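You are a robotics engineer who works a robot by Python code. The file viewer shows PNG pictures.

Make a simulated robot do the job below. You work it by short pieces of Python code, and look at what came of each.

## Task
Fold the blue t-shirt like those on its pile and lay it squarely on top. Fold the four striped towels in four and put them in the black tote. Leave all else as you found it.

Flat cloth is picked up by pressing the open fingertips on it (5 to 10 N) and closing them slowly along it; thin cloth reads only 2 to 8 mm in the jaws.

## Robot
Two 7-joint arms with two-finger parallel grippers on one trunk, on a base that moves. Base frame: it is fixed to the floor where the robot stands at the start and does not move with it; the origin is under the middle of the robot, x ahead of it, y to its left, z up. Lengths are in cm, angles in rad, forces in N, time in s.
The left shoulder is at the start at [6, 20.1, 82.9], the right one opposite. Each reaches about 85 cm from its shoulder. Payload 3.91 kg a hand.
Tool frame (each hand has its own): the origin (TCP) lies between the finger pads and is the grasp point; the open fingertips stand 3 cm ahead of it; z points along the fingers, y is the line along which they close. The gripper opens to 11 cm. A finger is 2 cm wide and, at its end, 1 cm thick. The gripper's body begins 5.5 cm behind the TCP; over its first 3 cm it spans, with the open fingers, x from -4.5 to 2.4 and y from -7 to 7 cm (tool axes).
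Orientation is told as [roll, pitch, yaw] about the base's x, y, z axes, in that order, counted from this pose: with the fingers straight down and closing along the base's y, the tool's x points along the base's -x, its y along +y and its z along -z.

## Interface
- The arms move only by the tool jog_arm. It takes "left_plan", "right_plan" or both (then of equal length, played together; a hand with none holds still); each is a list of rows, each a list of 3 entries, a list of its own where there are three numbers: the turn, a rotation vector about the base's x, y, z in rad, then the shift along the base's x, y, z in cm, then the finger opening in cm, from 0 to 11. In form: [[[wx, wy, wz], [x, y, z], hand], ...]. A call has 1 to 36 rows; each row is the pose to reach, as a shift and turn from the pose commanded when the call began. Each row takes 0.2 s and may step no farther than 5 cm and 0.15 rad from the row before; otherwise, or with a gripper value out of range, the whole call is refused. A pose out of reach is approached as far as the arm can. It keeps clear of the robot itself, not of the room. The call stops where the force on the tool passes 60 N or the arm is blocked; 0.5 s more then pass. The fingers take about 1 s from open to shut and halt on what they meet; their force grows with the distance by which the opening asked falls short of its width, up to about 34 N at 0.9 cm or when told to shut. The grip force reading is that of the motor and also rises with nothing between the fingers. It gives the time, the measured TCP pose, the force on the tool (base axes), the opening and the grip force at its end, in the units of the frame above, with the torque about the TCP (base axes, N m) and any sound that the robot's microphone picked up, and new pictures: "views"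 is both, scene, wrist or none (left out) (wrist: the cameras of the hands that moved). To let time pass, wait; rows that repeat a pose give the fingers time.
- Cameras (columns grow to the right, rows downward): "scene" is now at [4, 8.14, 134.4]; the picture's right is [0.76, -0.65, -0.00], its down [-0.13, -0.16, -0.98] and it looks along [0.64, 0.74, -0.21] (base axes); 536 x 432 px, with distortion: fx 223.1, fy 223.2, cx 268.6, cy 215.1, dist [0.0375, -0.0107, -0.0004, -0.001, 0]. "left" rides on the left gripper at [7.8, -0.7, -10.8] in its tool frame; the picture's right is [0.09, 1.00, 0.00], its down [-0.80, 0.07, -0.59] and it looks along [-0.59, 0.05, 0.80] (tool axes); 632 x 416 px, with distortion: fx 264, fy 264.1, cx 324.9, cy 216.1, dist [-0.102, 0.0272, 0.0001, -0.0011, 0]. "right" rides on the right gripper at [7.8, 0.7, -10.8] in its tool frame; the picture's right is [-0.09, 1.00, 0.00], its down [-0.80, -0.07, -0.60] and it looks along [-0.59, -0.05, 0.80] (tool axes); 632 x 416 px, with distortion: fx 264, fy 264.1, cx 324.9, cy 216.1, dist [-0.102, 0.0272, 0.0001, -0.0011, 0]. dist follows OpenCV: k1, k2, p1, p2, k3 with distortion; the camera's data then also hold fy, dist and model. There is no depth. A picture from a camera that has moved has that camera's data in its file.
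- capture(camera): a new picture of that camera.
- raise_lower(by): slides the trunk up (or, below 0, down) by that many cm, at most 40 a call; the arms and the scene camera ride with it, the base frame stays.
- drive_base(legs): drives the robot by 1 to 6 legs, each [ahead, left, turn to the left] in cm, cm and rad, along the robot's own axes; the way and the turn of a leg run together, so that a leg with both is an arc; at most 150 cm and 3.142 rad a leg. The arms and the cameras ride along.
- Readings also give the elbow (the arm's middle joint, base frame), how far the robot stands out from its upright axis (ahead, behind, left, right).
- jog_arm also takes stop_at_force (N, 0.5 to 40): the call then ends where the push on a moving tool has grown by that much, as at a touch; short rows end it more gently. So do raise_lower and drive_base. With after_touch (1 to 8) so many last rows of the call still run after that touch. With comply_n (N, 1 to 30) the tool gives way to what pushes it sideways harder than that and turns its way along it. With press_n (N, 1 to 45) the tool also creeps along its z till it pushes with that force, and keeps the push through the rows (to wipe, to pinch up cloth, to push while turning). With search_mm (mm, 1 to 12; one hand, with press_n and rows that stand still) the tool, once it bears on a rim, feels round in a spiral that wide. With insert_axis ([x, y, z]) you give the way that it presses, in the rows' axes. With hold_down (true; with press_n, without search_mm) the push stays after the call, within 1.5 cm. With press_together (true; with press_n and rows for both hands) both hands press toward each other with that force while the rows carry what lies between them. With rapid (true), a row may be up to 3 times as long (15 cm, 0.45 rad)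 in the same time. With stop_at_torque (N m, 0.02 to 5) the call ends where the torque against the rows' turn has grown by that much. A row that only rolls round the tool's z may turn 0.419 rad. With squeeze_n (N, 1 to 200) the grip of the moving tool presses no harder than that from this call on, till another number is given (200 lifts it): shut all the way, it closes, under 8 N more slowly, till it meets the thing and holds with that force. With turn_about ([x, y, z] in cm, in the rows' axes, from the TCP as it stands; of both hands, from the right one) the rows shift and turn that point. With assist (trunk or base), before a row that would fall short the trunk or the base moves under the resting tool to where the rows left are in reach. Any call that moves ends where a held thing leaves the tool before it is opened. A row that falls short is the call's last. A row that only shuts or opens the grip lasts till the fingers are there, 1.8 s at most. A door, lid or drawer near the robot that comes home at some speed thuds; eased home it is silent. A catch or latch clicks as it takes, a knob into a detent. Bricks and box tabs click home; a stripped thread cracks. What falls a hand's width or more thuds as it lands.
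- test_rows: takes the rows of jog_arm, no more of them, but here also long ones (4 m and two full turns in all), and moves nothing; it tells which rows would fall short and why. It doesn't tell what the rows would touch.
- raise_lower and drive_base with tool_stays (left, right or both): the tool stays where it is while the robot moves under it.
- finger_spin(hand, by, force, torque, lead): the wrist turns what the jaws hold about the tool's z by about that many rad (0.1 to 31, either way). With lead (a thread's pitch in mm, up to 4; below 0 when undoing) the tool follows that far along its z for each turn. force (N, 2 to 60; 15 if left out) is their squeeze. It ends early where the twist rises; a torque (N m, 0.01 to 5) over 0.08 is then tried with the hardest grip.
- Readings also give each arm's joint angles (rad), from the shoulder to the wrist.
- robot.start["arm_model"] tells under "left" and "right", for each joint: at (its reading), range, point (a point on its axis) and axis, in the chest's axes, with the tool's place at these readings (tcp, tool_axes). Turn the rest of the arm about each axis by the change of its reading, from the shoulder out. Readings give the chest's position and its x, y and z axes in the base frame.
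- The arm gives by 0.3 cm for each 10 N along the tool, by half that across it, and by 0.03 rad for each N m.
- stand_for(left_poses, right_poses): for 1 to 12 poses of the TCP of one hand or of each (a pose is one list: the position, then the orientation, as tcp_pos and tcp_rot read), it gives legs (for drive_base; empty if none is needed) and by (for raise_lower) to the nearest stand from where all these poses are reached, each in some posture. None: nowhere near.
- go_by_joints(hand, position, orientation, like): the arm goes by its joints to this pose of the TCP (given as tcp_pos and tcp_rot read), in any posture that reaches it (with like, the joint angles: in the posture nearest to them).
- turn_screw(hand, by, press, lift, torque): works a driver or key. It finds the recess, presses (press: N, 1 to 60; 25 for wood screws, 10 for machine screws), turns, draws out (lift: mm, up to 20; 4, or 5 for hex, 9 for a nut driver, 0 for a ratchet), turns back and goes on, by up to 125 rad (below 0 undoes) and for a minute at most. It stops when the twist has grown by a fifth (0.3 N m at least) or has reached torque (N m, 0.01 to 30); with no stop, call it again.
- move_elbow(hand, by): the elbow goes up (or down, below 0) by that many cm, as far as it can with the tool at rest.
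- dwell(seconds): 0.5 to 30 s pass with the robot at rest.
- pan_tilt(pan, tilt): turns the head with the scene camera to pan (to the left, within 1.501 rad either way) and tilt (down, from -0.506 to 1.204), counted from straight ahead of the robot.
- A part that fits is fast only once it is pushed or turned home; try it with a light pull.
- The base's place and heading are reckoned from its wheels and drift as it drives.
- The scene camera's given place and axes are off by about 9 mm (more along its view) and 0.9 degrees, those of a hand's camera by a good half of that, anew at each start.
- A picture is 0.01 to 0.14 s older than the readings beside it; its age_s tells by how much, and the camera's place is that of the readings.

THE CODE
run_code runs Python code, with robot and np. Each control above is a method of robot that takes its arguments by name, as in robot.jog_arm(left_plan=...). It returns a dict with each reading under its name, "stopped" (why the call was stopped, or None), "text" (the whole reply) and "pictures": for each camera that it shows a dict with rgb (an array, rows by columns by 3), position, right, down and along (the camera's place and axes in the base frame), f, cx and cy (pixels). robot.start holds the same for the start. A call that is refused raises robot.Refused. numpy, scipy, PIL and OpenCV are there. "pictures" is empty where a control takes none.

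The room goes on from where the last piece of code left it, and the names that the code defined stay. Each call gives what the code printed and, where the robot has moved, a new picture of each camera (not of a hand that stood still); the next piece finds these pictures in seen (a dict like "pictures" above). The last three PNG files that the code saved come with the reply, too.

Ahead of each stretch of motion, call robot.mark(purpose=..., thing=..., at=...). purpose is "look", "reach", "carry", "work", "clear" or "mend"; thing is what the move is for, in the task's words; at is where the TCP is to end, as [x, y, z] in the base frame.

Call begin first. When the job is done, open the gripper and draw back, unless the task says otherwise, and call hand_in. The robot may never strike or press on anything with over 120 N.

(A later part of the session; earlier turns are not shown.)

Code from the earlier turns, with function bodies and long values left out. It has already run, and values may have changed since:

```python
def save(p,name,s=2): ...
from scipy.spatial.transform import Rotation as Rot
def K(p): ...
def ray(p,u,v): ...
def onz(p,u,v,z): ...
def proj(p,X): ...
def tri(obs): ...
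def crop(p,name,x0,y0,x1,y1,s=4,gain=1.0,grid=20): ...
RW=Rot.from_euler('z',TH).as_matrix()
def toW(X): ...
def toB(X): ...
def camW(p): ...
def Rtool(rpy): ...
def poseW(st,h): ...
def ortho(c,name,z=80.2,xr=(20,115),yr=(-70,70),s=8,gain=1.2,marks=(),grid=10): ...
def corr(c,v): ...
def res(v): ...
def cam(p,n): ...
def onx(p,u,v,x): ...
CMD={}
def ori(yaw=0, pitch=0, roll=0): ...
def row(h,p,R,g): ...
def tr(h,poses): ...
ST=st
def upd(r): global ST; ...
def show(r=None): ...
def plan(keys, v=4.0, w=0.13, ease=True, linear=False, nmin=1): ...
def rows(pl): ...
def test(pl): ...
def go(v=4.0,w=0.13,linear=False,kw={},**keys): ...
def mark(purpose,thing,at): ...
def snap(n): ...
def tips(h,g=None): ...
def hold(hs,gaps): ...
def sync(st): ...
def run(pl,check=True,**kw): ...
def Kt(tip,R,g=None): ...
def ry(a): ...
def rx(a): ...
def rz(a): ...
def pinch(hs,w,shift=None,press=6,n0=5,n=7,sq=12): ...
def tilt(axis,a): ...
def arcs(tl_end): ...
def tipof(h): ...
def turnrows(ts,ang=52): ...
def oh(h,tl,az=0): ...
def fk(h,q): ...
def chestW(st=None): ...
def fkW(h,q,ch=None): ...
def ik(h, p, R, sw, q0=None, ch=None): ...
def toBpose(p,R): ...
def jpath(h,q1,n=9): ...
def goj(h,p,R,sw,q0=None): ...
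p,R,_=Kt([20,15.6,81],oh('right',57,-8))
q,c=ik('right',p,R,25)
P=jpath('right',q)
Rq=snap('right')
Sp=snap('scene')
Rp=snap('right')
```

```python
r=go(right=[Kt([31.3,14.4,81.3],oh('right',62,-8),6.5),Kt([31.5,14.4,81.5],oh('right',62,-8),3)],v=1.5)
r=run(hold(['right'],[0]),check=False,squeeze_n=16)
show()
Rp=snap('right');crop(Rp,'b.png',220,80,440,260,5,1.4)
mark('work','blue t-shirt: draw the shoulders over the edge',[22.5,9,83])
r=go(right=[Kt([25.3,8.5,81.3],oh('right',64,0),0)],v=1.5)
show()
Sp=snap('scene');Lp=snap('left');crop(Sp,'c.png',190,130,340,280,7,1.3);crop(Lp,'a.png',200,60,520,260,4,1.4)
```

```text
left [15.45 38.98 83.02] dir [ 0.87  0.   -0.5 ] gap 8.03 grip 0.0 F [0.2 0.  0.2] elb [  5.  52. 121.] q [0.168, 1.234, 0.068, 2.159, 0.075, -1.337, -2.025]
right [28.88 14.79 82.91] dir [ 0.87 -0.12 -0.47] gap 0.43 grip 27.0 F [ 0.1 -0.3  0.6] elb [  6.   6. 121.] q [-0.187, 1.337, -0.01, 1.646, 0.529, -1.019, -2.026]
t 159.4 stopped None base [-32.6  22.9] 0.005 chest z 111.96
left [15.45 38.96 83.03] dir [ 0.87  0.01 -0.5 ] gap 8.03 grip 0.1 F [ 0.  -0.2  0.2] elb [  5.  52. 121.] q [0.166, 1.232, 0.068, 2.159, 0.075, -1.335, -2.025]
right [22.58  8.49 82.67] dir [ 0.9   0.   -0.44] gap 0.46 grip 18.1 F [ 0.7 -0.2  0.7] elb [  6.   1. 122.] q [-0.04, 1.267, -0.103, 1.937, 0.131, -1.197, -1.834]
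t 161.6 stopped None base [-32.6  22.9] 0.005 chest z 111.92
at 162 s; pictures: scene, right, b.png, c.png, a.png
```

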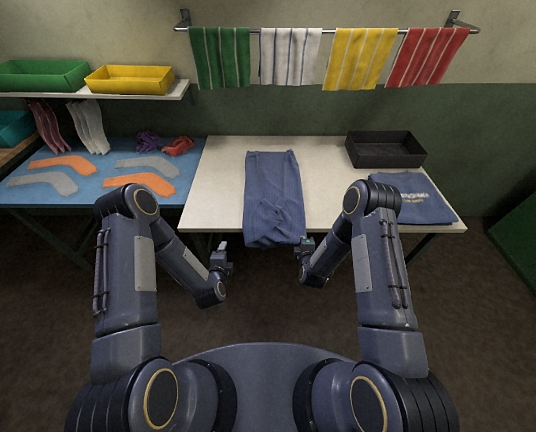

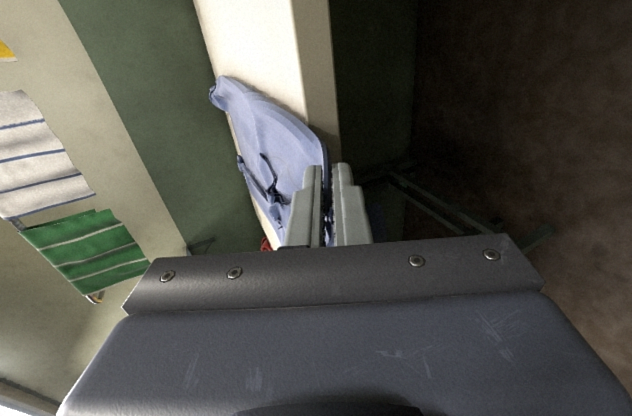

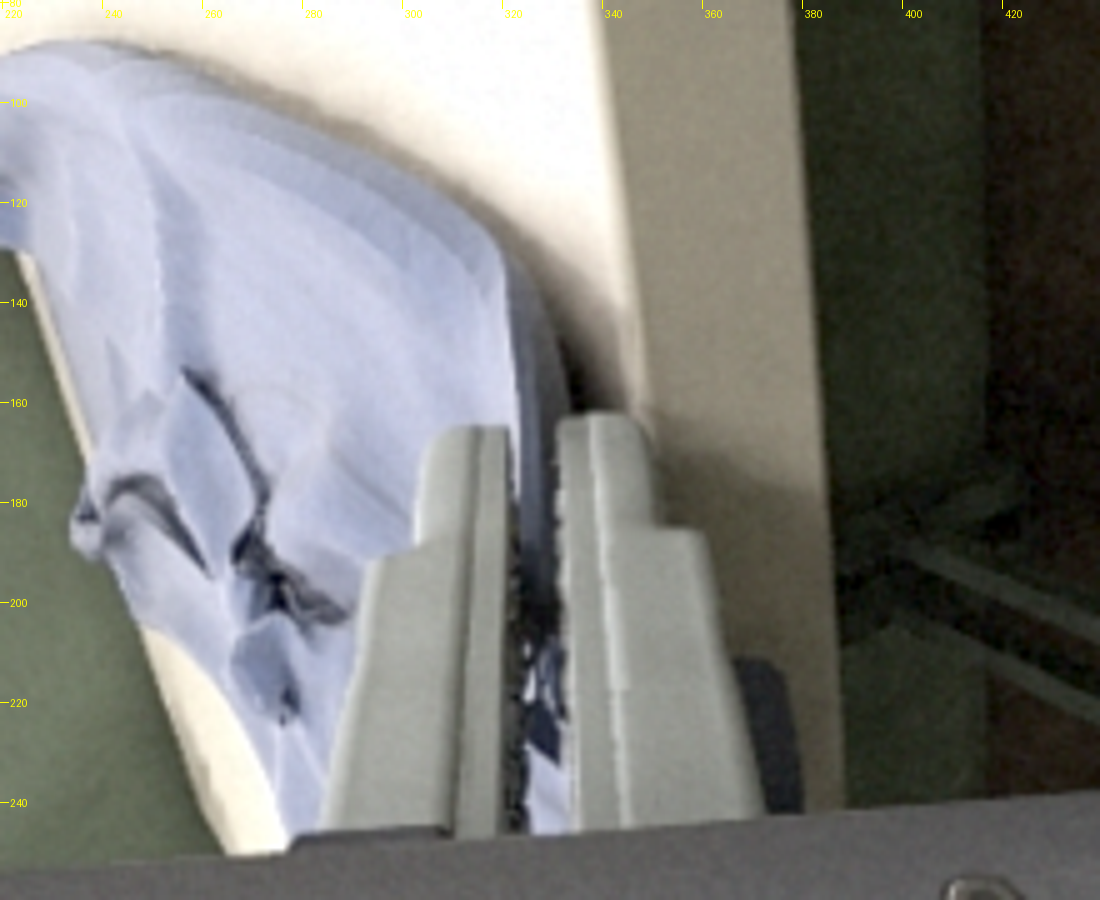

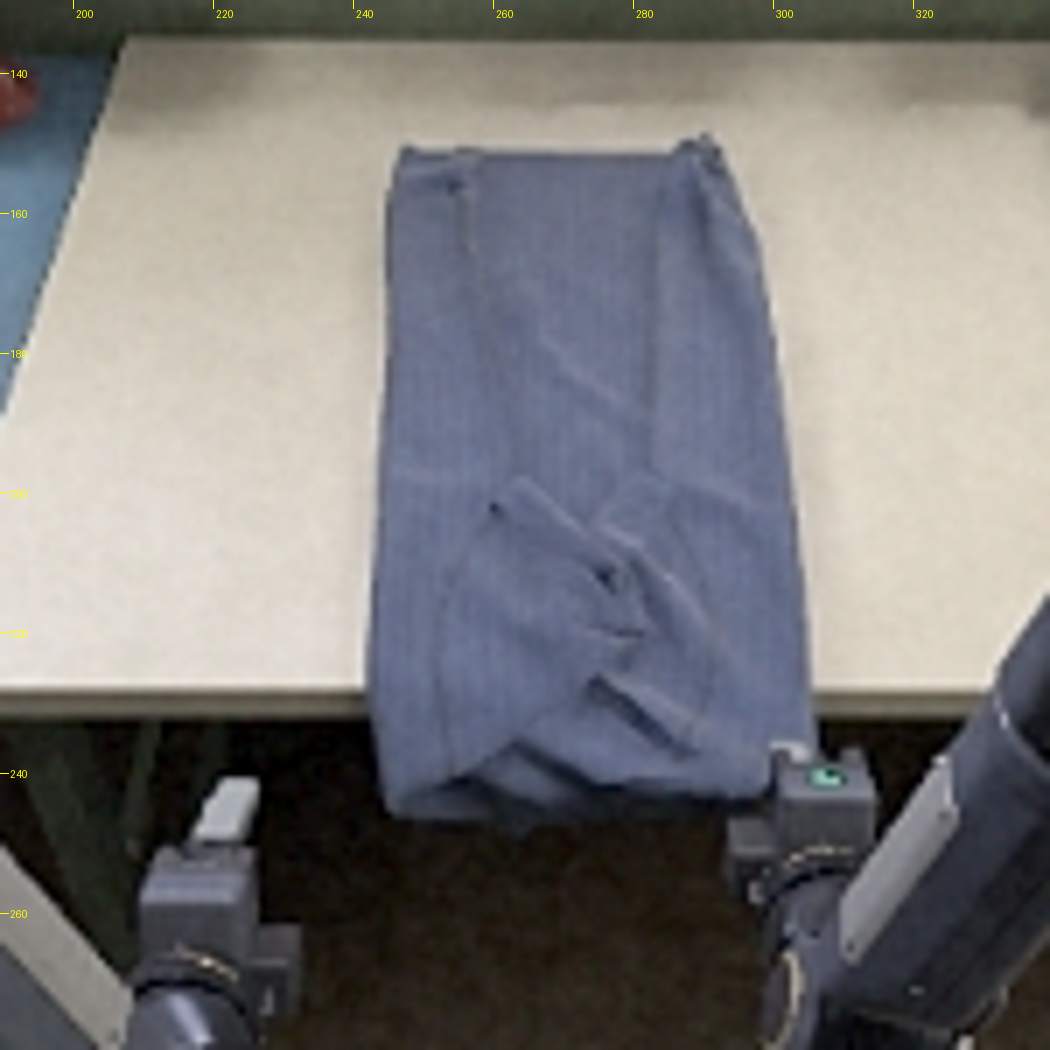

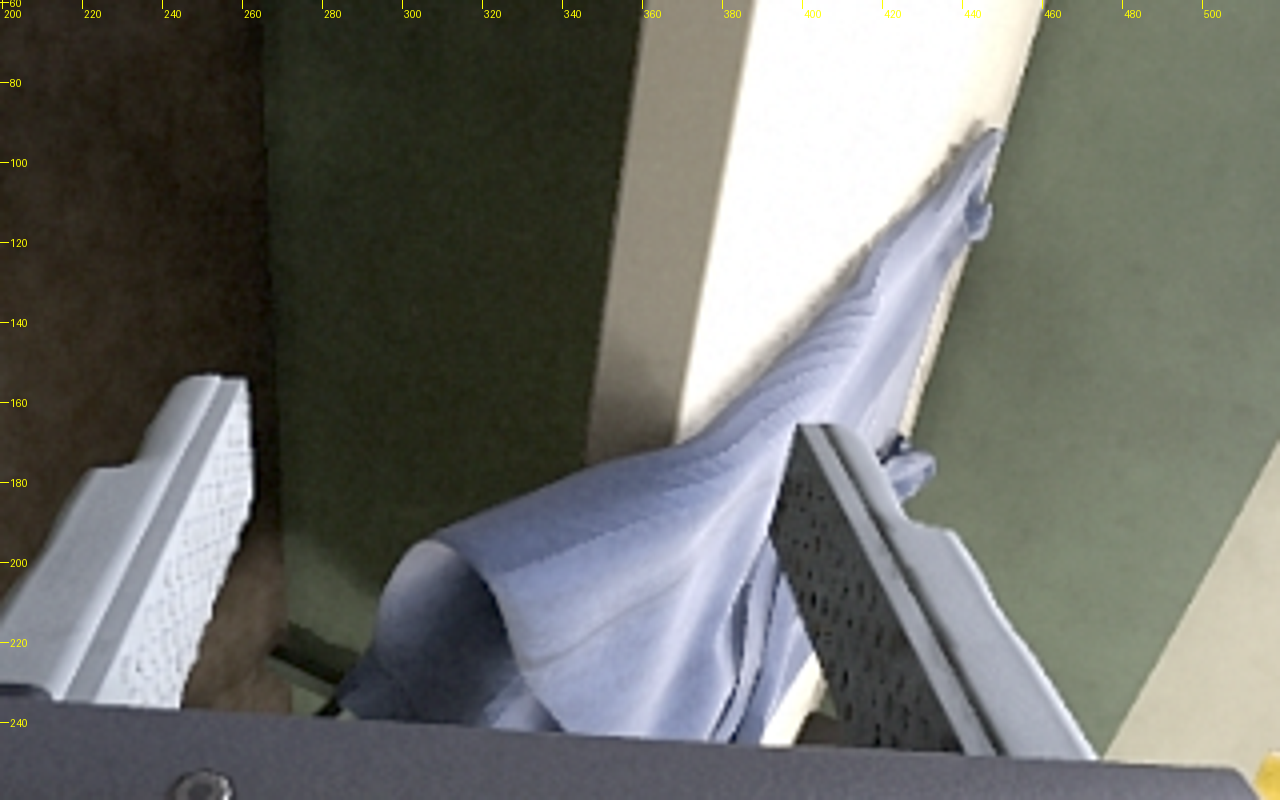

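```python
print('corner',tri([(Lp,309,194),(Sp,244.5,245)]),'flap',tri([(Lp,331,226),(Sp,253,242)]),'edge',tri([(Lp,369,171),(Sp,242,228)]),'collar',tri([(Lp,282,234),(Sp,262,249)]))
_=ortho(Sp,'a.png',80.6,xr=(10,110))
```

```text
corner (array([24.61632027, 32.30501851, 76.32644723]), [0.059744778680021864, 0.05974477868002953]) flap (array([24.96673035, 28.83359226, 78.68487599]), [0.30585268684519507, 0.30585268684519523]) edge (array([30.79153904, 33.58946302, 80.00925527]), [0.03221798334051245, 0.03221798334050319]) collar (array([24.9633631 , 25.00365852, 72.65273081]), [0.11414958956489543, 0.11414958956489979])
at 162 s; pictures: a.png
```

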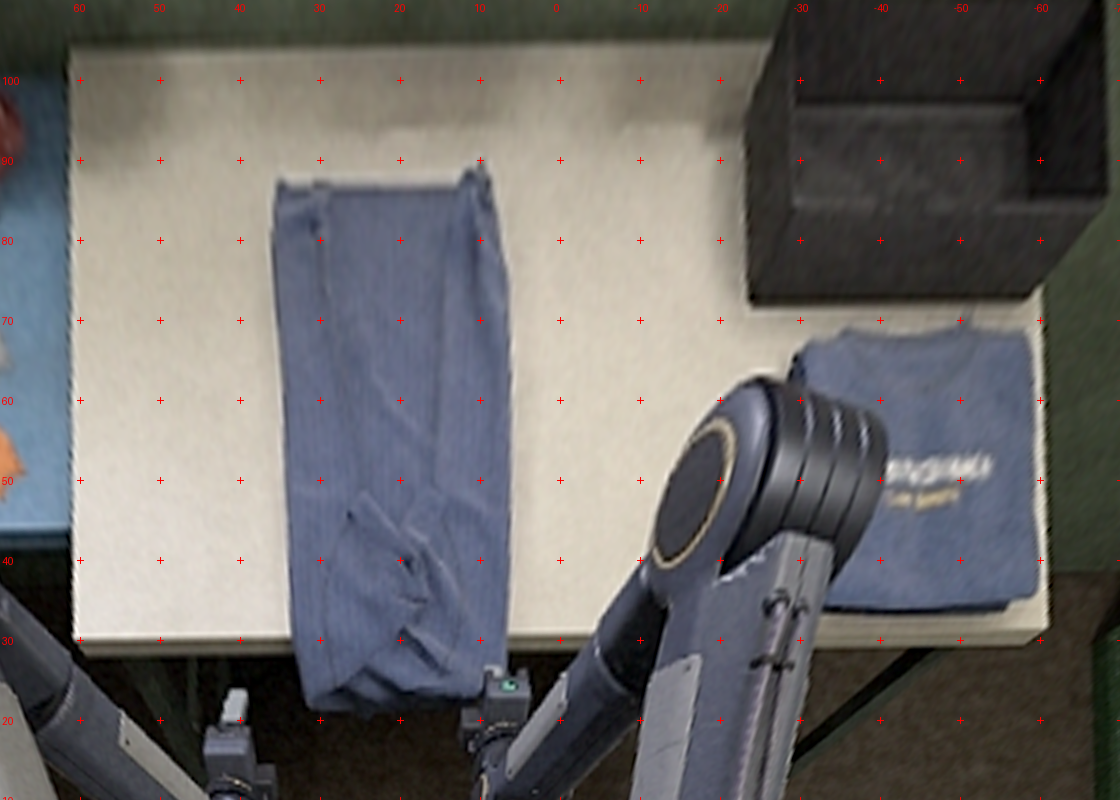

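```python
mark('reach','blue t-shirt: left shoulder',[24.6,31.2,78.5])
r=go(left=[Kt([19,33,78.6],oh('left',72,0),10),Kt([22,31.2,77.6],oh('left',75,0),10),Kt([27.5,31.2,77.7],oh('left',75,0),10)],v=2.6,w=0.12)
show()
Sp=snap('scene');Lp=snap('left');crop(Sp,'c.png',190,180,340,280,7,1.3);crop(Lp,'a.png',200,60,520,260,4,1.4)
```

```text
left [24.66 31.16 78.44] dir [ 0.97 -0.   -0.26] gap 10.03 grip 0.1 F [ 0.4 -0.4  0.1] elb [  7.  45. 112.] q [0.056, 1.562, 0.112, 1.667, 0.058, -1.415, -2.04]
right [22.6   8.47 82.65] dir [ 0.9  -0.   -0.44] gap 0.46 grip 17.9 F [ 0.6 -0.1  0.4] elb [  6.   1. 122.] q [-0.038, 1.269, -0.101, 1.936, 0.131, -1.197, -1.836]
t 163.9 stopped None base [-32.6  22.9] 0.005 chest z 112.0
at 164 s; pictures: scene, left, c.png, a.png
```

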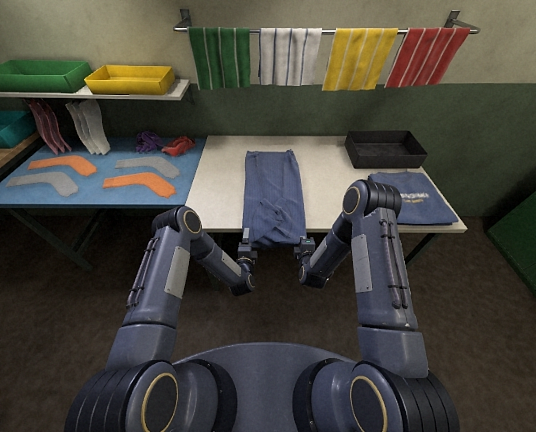

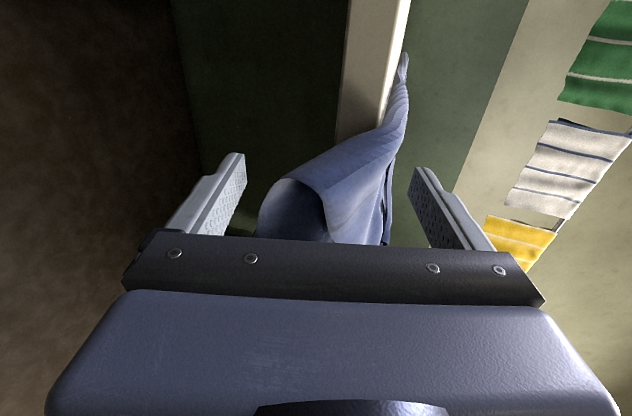

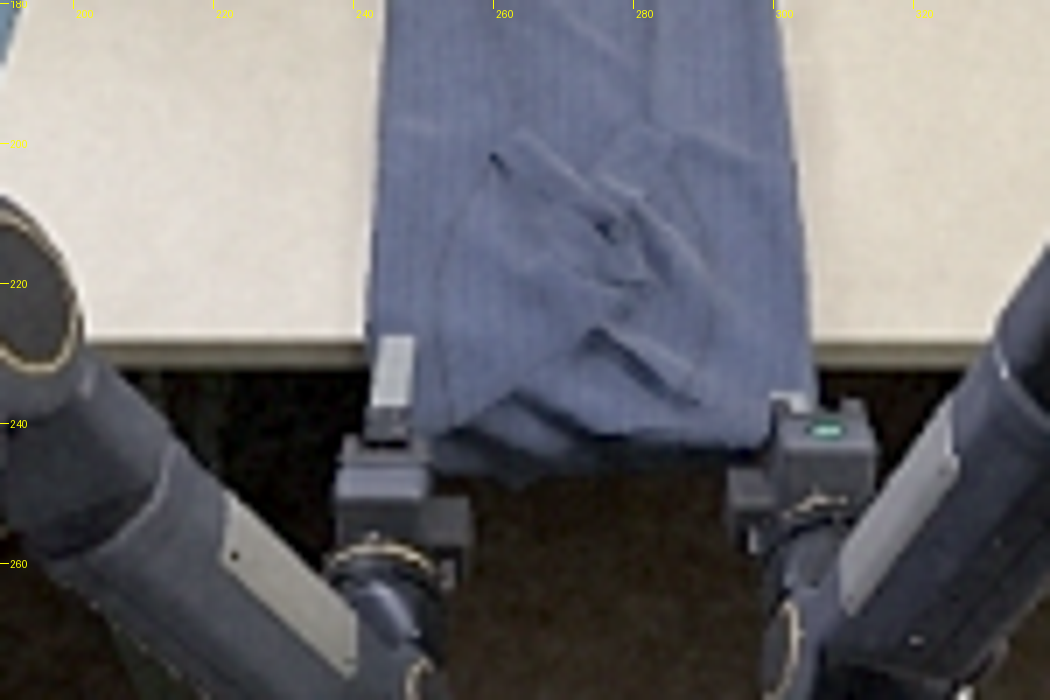

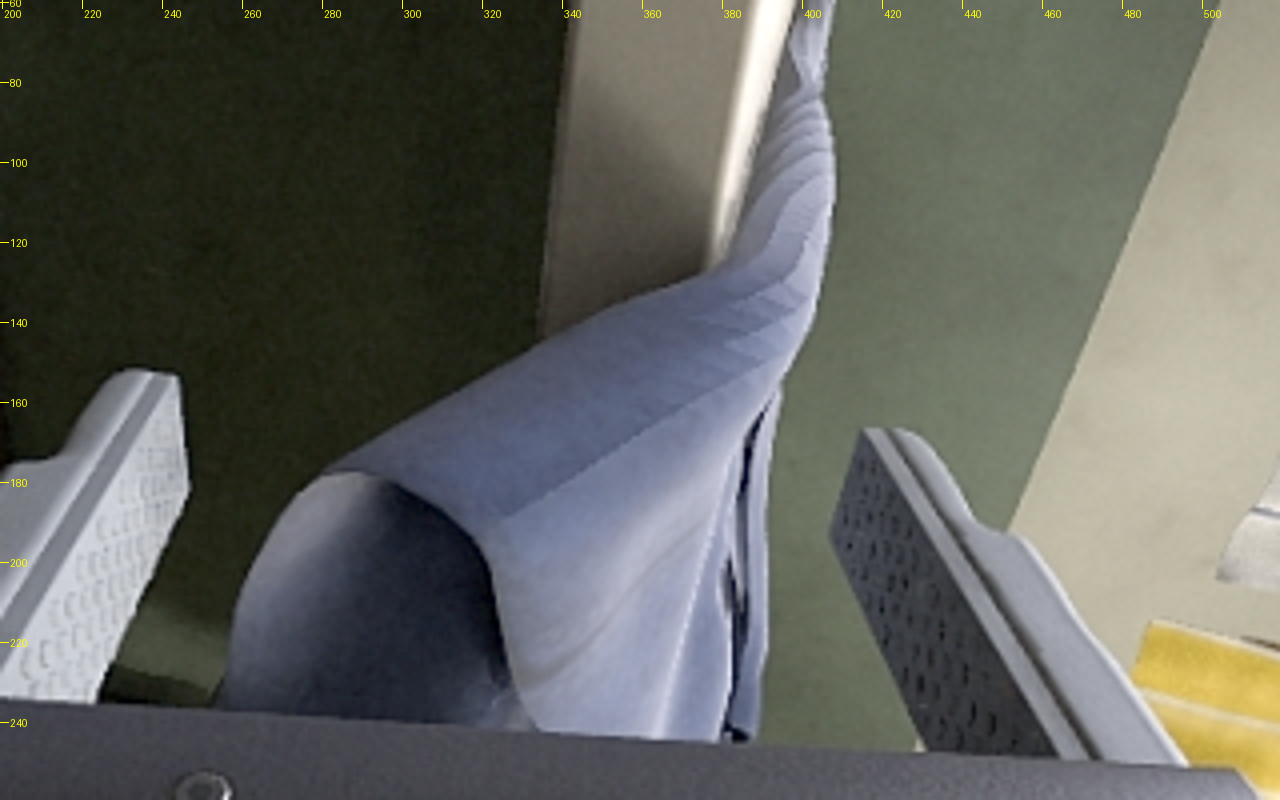

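```python
r=go(left=[Kt([27.6,31.5,78.6],oh('left',73,0),6),Kt([27.6,31.6,79.6],oh('left',70,0),2.5)],v=1.2)
r=run(hold(['left'],[0]),check=False,squeeze_n=16)
r=go(left=[Kt([27.2,31.7,81.3],oh('left',64,0),0)],v=1.5)
show()
Sp=snap('scene');Lp=snap('left');crop(Sp,'c.png',190,130,340,280,7,1.3);crop(Lp,'a.png',200,60,520,260,4,1.4)
```

```text
left [24.49 31.72 82.61] dir [ 0.9  -0.   -0.44] gap 0.43 grip 18.3 F [ 0.2 -0.3  0.1] elb [  6.  47. 119.] q [0.038, 1.337, 0.173, 1.822, 0.227, -1.194, -2.131]
right [22.6   8.48 82.65] dir [ 0.9  -0.   -0.44] gap 0.46 grip 17.8 F [ 0.8 -0.2  0.4] elb [  6.   1. 122.] q [-0.04, 1.265, -0.101, 1.937, 0.133, -1.197, -1.836]
t 168.3 stopped None base [-32.6  22.9] 0.005 chest z 111.86
at 168 s; pictures: scene, left, c.png, a.png
```

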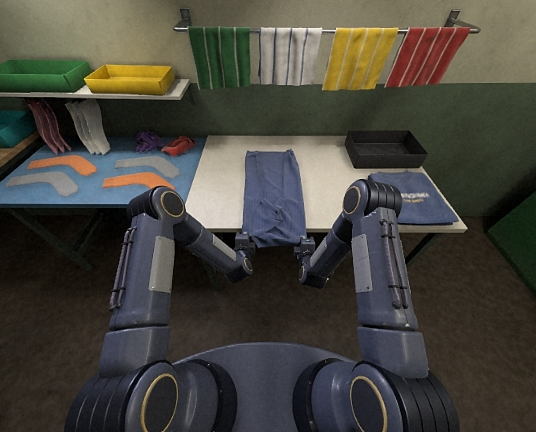

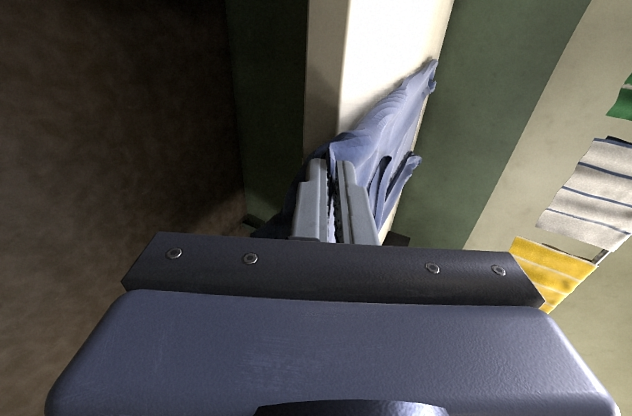

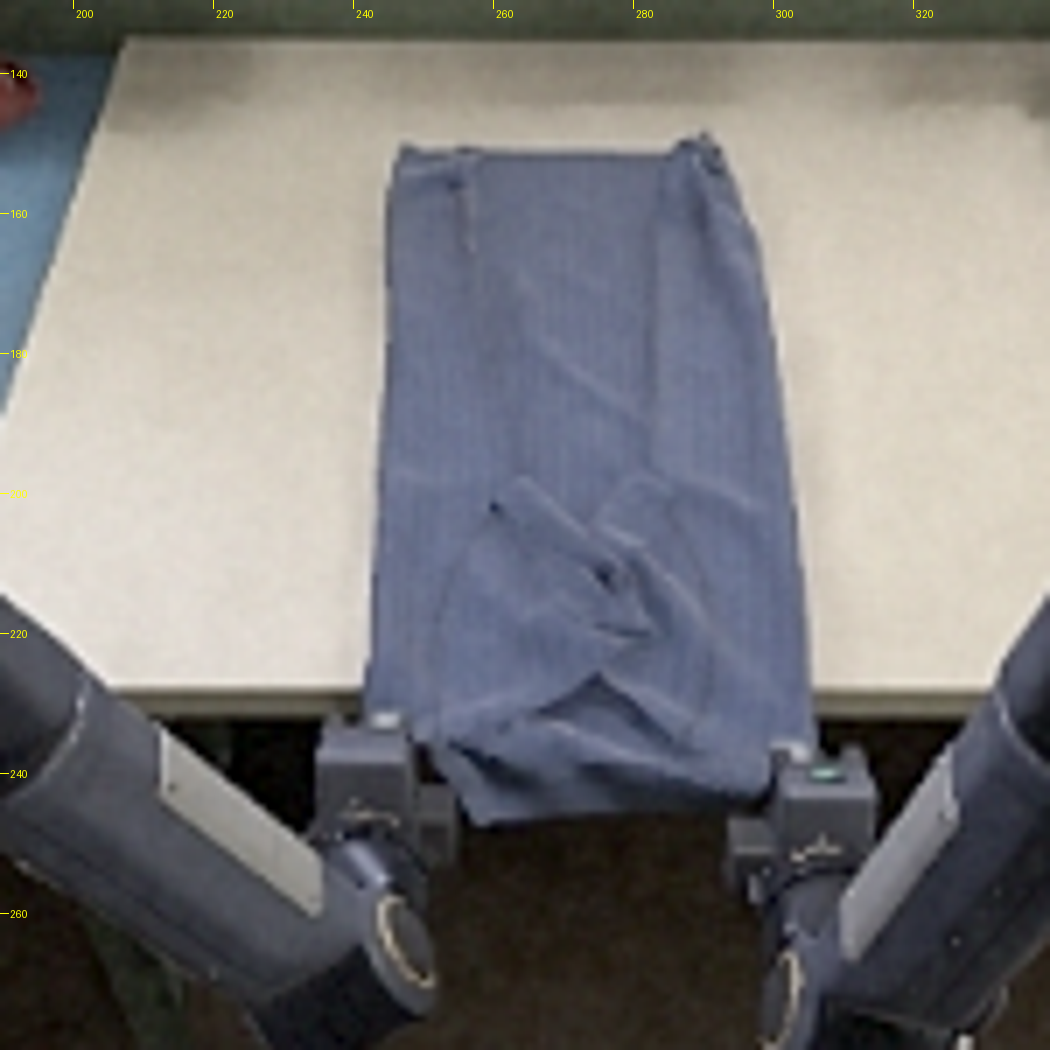

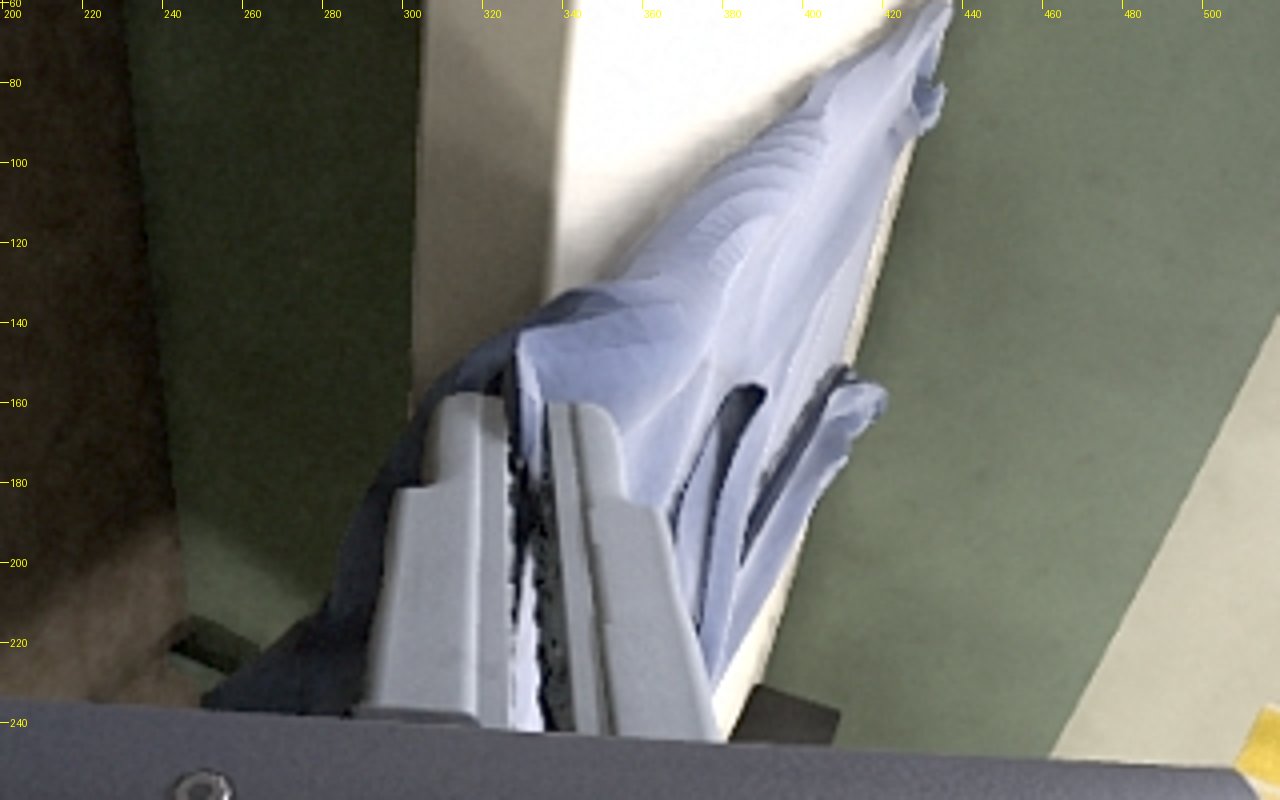

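```python
YL,YR,DL=32.1,8.0,1.9
def both(keys,g=0,yl=None,yr=None,dl=None):
    yl=YL if yl is None else yl;yr=YR if yr is None else yr;dl=DL if dl is None else dl
    L=[];R_=[]
    for x,z,tl in keys:
        d=np.array([np.sin(np.radians(tl)),0,-np.cos(np.radians(tl))])
        L.append(Kt(np.array([x,yl,z])+dl*d,oh('left',tl),g));R_.append(Kt([x,yr,z],oh('right',tl),g))
    return dict(left=L,right=R_)
mark('work','blue t-shirt: fold the collar end over to the hem',[13,20,110])
r=go(**both([(21,88,60),(16,98,45),(15.5,107,28)]),v=2.2,w=0.1)
show()
Sp=snap('scene');Lp=snap('left');Rp=snap('right');crop(Sp,'c.png',170,100,370,280,5,1.3);_=ortho(Sp,'a.png',80.6,xr=(10,110))
```

```text
left [ 15.08  32.06 107.98] dir [ 0.47 -0.   -0.88] gap 0.43 grip 18.8 F [ 0.1 -0.4 -0.3] elb [-20.  34. 144.] q [-1.251, 0.642, -1.068, 1.944, 0.173, 0.48, -1.41]
right [ 14.06   7.94 109.65] dir [ 0.47 -0.   -0.88] gap 0.46 grip 17.6 F [ 0.3  0.1 -0.4] elb [-22.  13. 144.] q [-1.354, 0.66, -1.395, 2.009, 0.497, 0.55, -1.855]
t 173.7 stopped None base [-32.6  22.9] 0.005 chest z 111.92
at 174 s; pictures: scene, right, left, c.png, a.png
```

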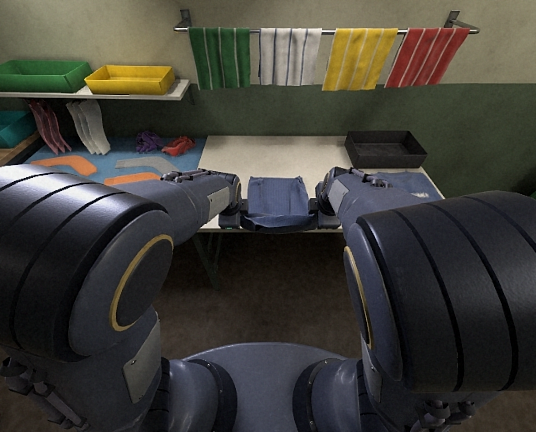

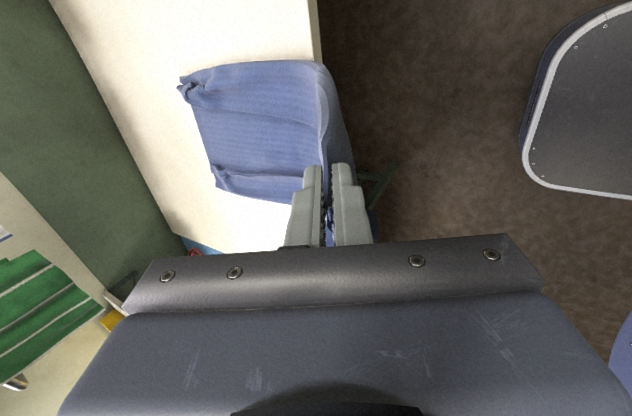

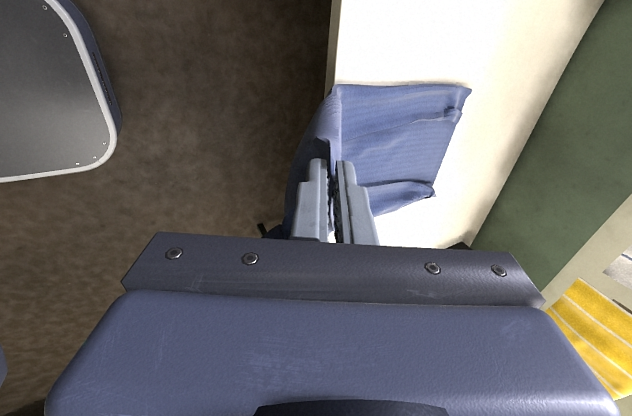

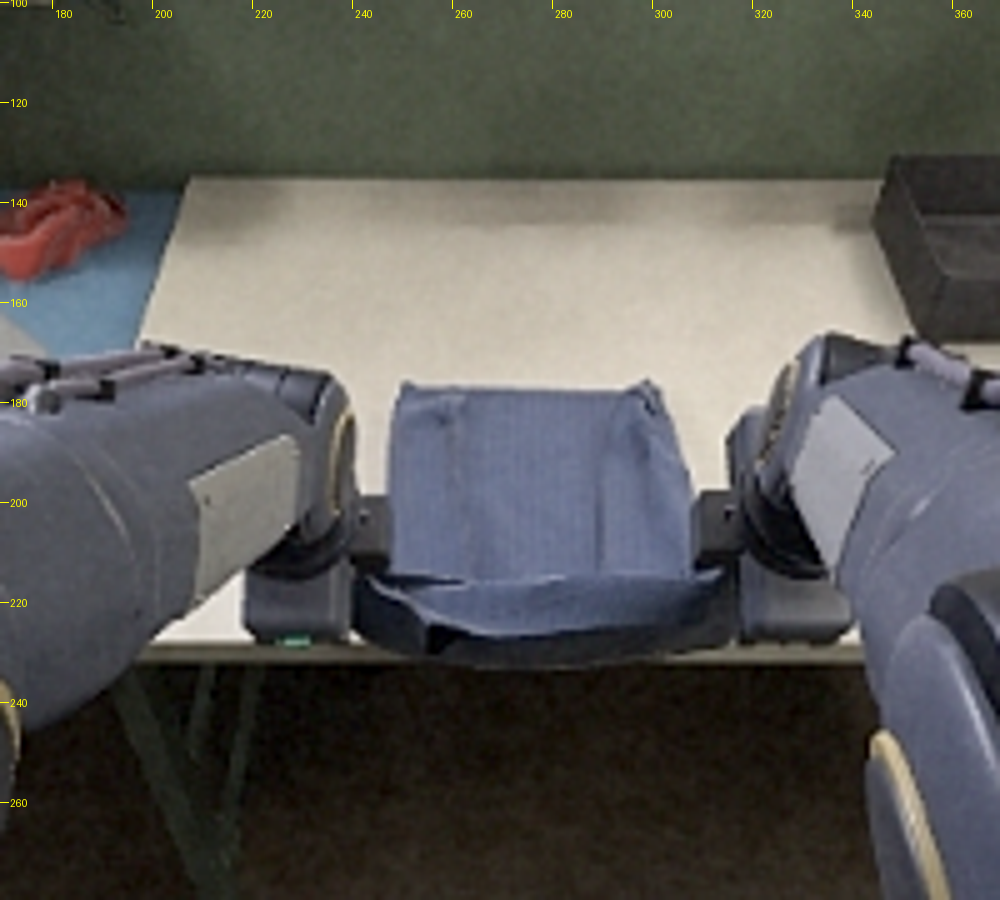

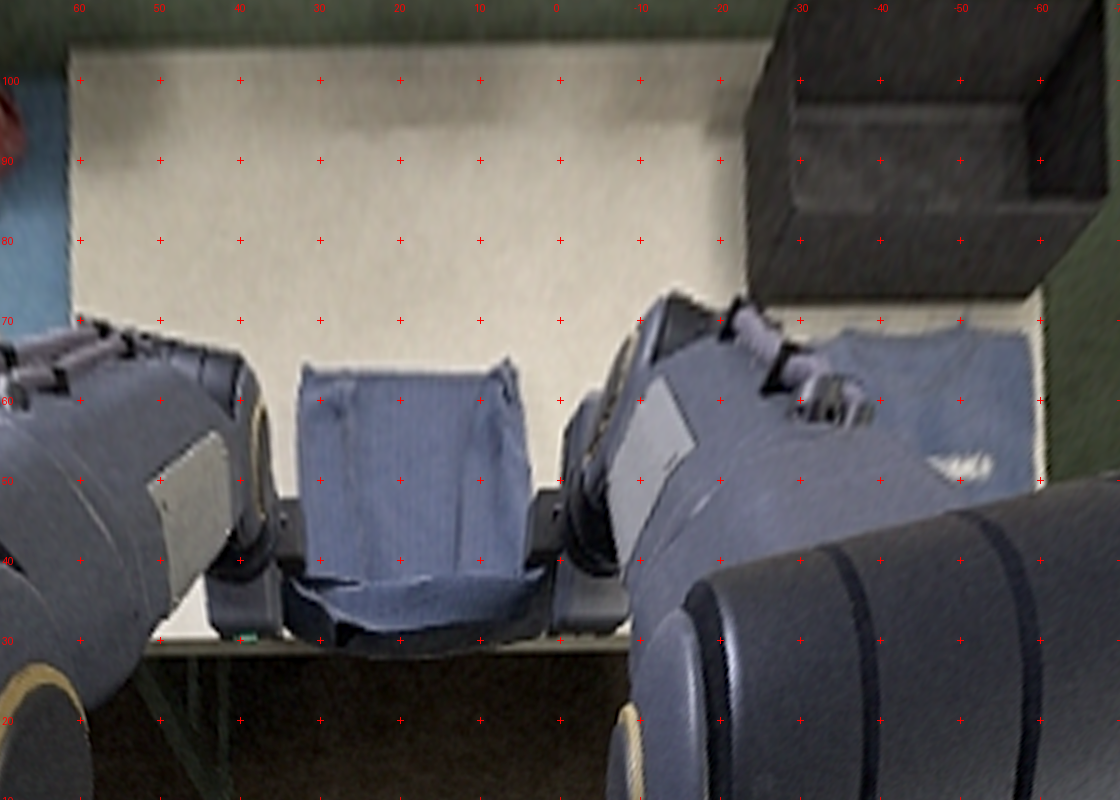

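```python
_=ortho(Rp,'a.png',80.3,(20,75),(-5,45),14,grid=5);_=ortho(Lp,'b.png',80.3,(20,75),(-5,45),14,grid=5)
crop(Rp,'c.png',160,40,420,260,4,1.3)
```

```text
at 174 s; pictures: a.png, b.png, c.png
```

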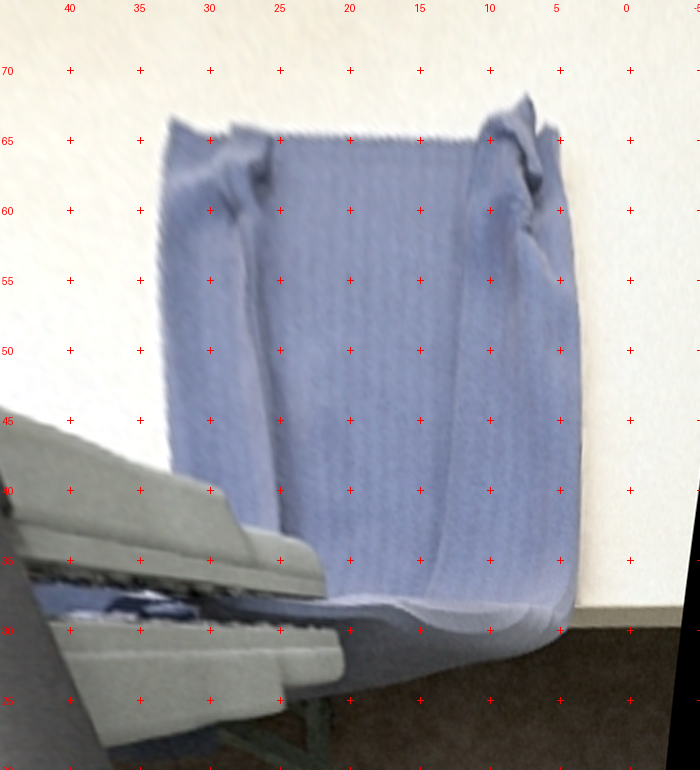

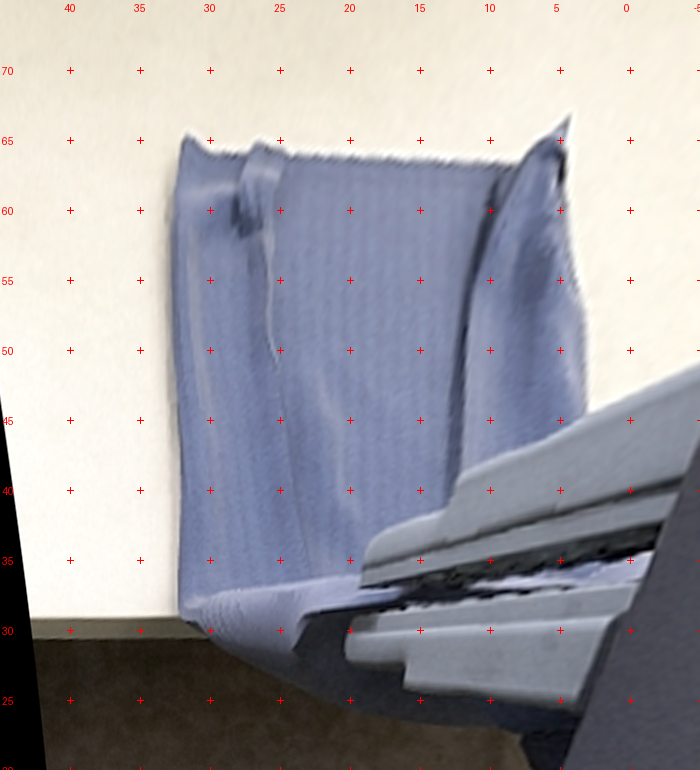

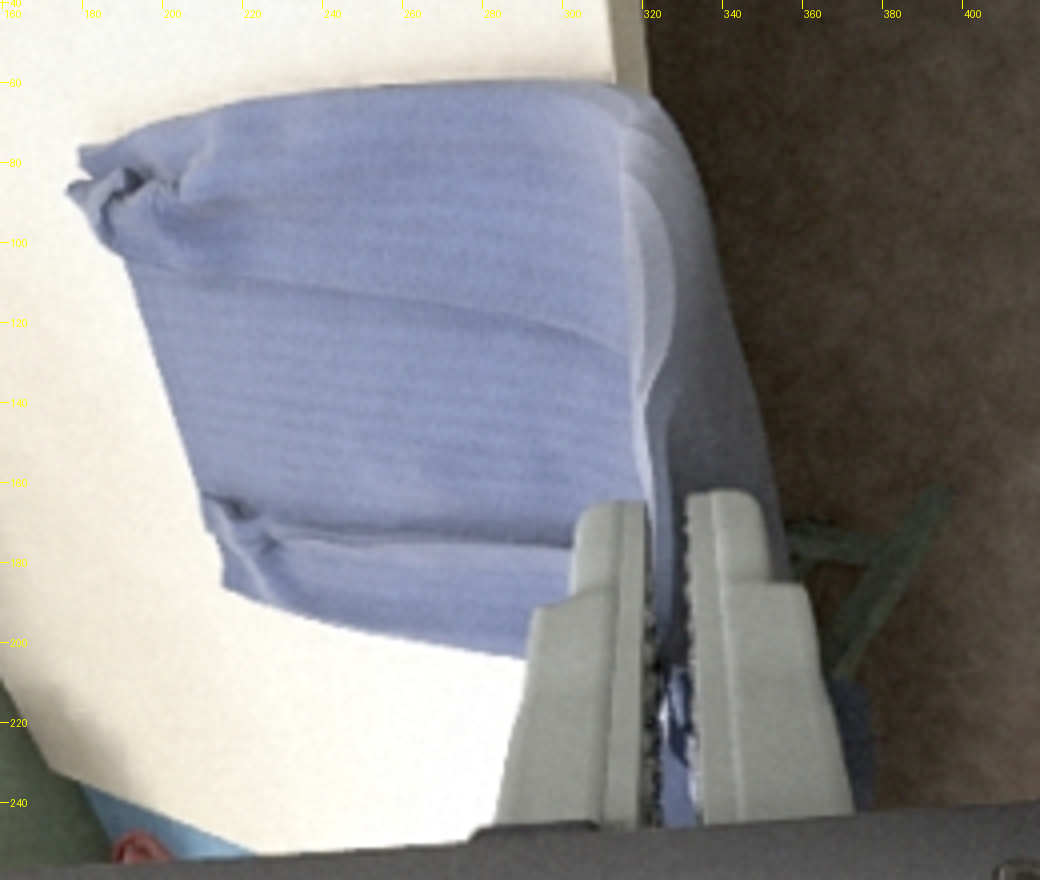

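```python
pl=plan(both([(17,113.3,18),(26,112,6),(32,107,-2)]),2.2,.1)
print(test(pl))
r=run(pl)
show()
Sp=snap('scene');Lp=snap('left');Rp=snap('right')
_=ortho(Rp,'a.png',80.3,(20,75),(-5,45),14,grid=5);_=ortho(Lp,'b.png',80.3,(20,75),(-5,45),14,grid=5);crop(Sp,'c.png',170,100,370,280,5,1.3)
```

```text
every row is in reach
left [ 32.02  32.13 108.14] dir [-0.04 -0.   -1.  ] gap 0.41 grip 18.1 F [-0.2 -0.2 -0.2] elb [  1.  34. 129.] q [-0.469, 1.178, -0.791, 0.572, 0.372, 1.6, -1.503]
right [ 32.12   8.02 109.94] dir [-0.03  0.   -1.  ] gap 0.46 grip 17.3 F [-0.2  0.1 -0.2] elb [  1.  11. 129.] q [-0.45, 1.155, -1.07, 0.618, 0.588, 1.642, -1.669]
t 178.5 stopped None base [-32.6  22.9] 0.005 chest z 111.93
at 179 s; pictures: scene, right, left, a.png, b.png, c.png
```

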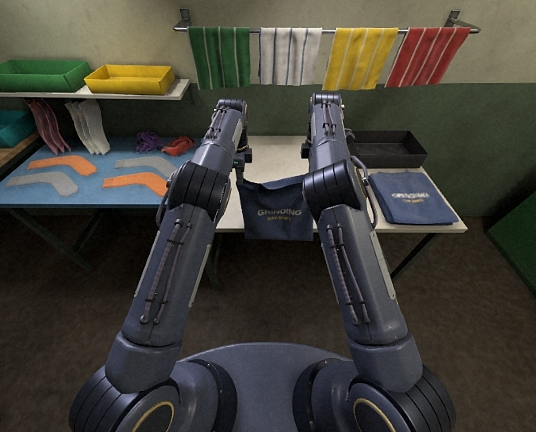

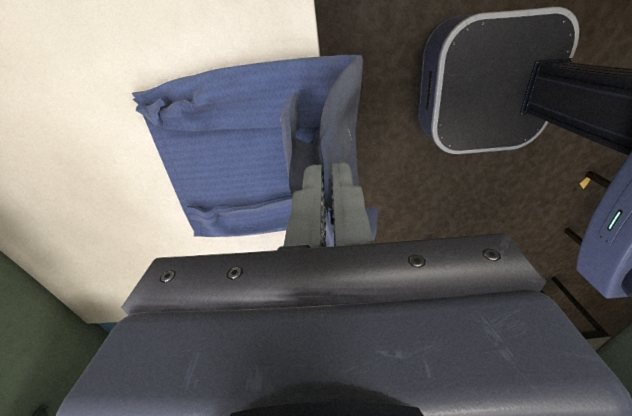

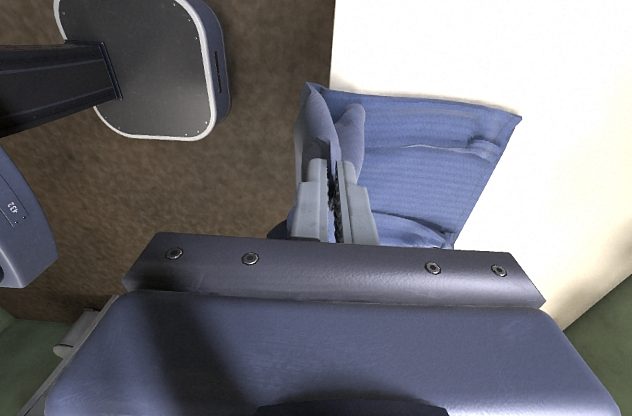

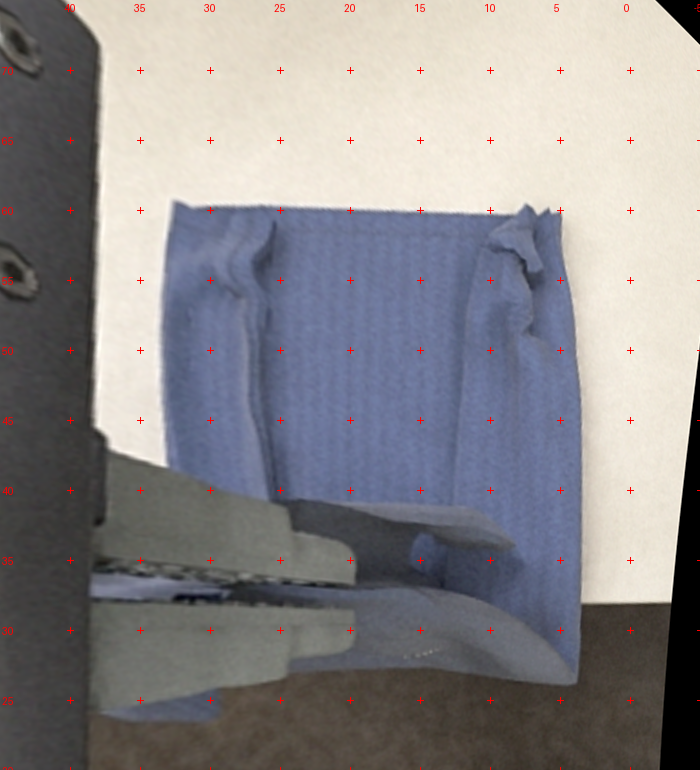

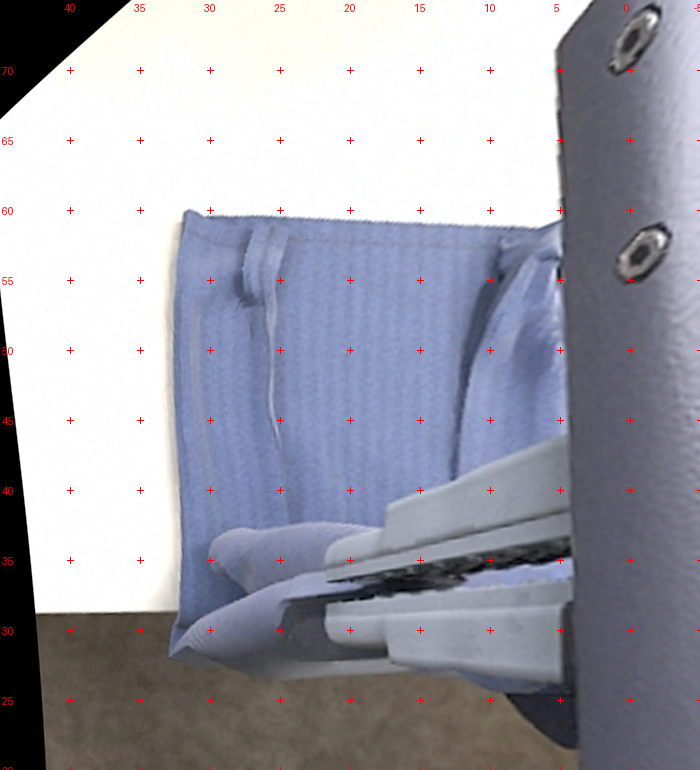

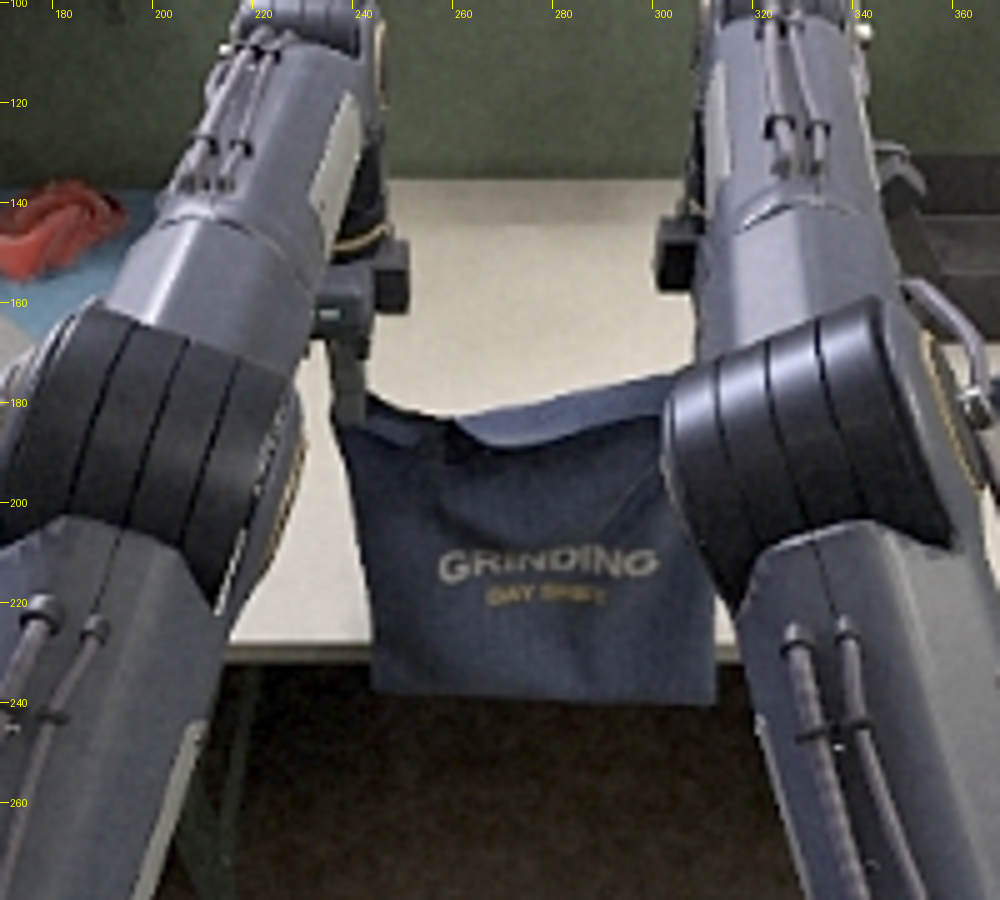

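```python
def swv(h,q=None,ch=None):
    pts=fkW(h,q if q is not None else ST[h+'_joint angles'],ch)[2];sg=1 if h=='left' else -1
    u=pts[5]-pts[1];u/=np.linalg.norm(u);e=pts[3]-pts[1];e-=u*(e@u)
    up=np.array([0,0,1.])-u*u[2];up/=np.linalg.norm(up);return np.degrees(np.arctan2(e@(np.cross(up,u)*sg),e@up))
for h in('left','right'):
    print(h,swv(h))
    for sw in(0,15,30):
        q,c=ik(h,CMD[h][0],CMD[h][1],sw);P=jpath(h,q);print(sw,q.round(2),round(c,3),np.abs(P-CMD[h][0]).max(0).round(1))
```

```text
left -22.042185158725
0 [-0.37  1.13 -0.38  0.56  0.01  1.58 -1.39] 0.0 [0.2 0.1 0.3]
15 [-0.29  1.11 -0.1   0.56 -0.24  1.59 -1.32] 0.0 [0.4 0.1 0.8]
30 [-0.22  1.11  0.19  0.56 -0.49  1.62 -1.25] 0.0 [0.8 0.1 1.7]
right -35.38868157196885
0 [-0.3   1.04 -0.41  0.61  0.01  1.59 -1.48] 0.0 [0.3 0.3 0.8]
15 [-0.22  1.02 -0.11  0.61 -0.24  1.6  -1.4 ] 0.0 [0.7 0.4 1.7]
30 [-0.13  1.02  0.18  0.61 -0.48  1.63 -1.33] 0.0 [1.2 0.4 2.9]
at 179 s; pictures: none, as the robot has not moved
```

```python
for h in('left','right'): r=goj(h,CMD[h][0].copy(),CMD[h][1].copy(),17)
show()
r=upd(robot.drive_base(legs=[[34.5,-3,-0.005]],tool_stays='both'))
show();print(swv('left'),swv('right'))
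Sp=snap('scene');crop(Sp,'c.png',150,150,390,380,4,1.3)
```

```text
left [ 31.99  32.12 108.18] dir [-0.04 -0.   -1.  ] gap 0.41 grip 18.3 F [ 0.2 -0.1 -0.5] elb [  2.  40. 129.] q [-0.286, 1.107, -0.056, 0.565, -0.276, 1.599, -1.309]
right [ 32.2    7.99 109.93] dir [-0.03  0.   -1.  ] gap 0.46 grip 17.6 F [-0.   0.2 -0.3] elb [  2.   2. 131.] q [-0.202, 1.018, -0.068, 0.614, -0.279, 1.599, -1.391]
t 185.4 stopped None base [-32.6  22.9] 0.005 chest z 111.93
left [ 31.64  32.11 108.15] dir [-0.04  0.   -1.  ] gap 0.41 grip 18.2 F [ 0.1 -0.1 -0.6] elb [ 12.  49. 144.] q [-0.496, 0.134, 0.0, 2.155, -0.328, 1.08, -0.885]
right [ 31.93   8.03 109.96] dir [-0.03  0.   -1.  ] gap 0.46 grip 17.6 F [-0.1  0.  -0.3] elb [ 11. -10. 144.] q [-0.489, 0.103, 0.026, 2.119, -0.314, 1.141, -0.881]
t 192.8 stopped None base [ 1.8 19.8] 0.007 chest z 111.92
21.00090102500103 21.789116236162528
at 193 s; pictures: scene, left, c.png
```

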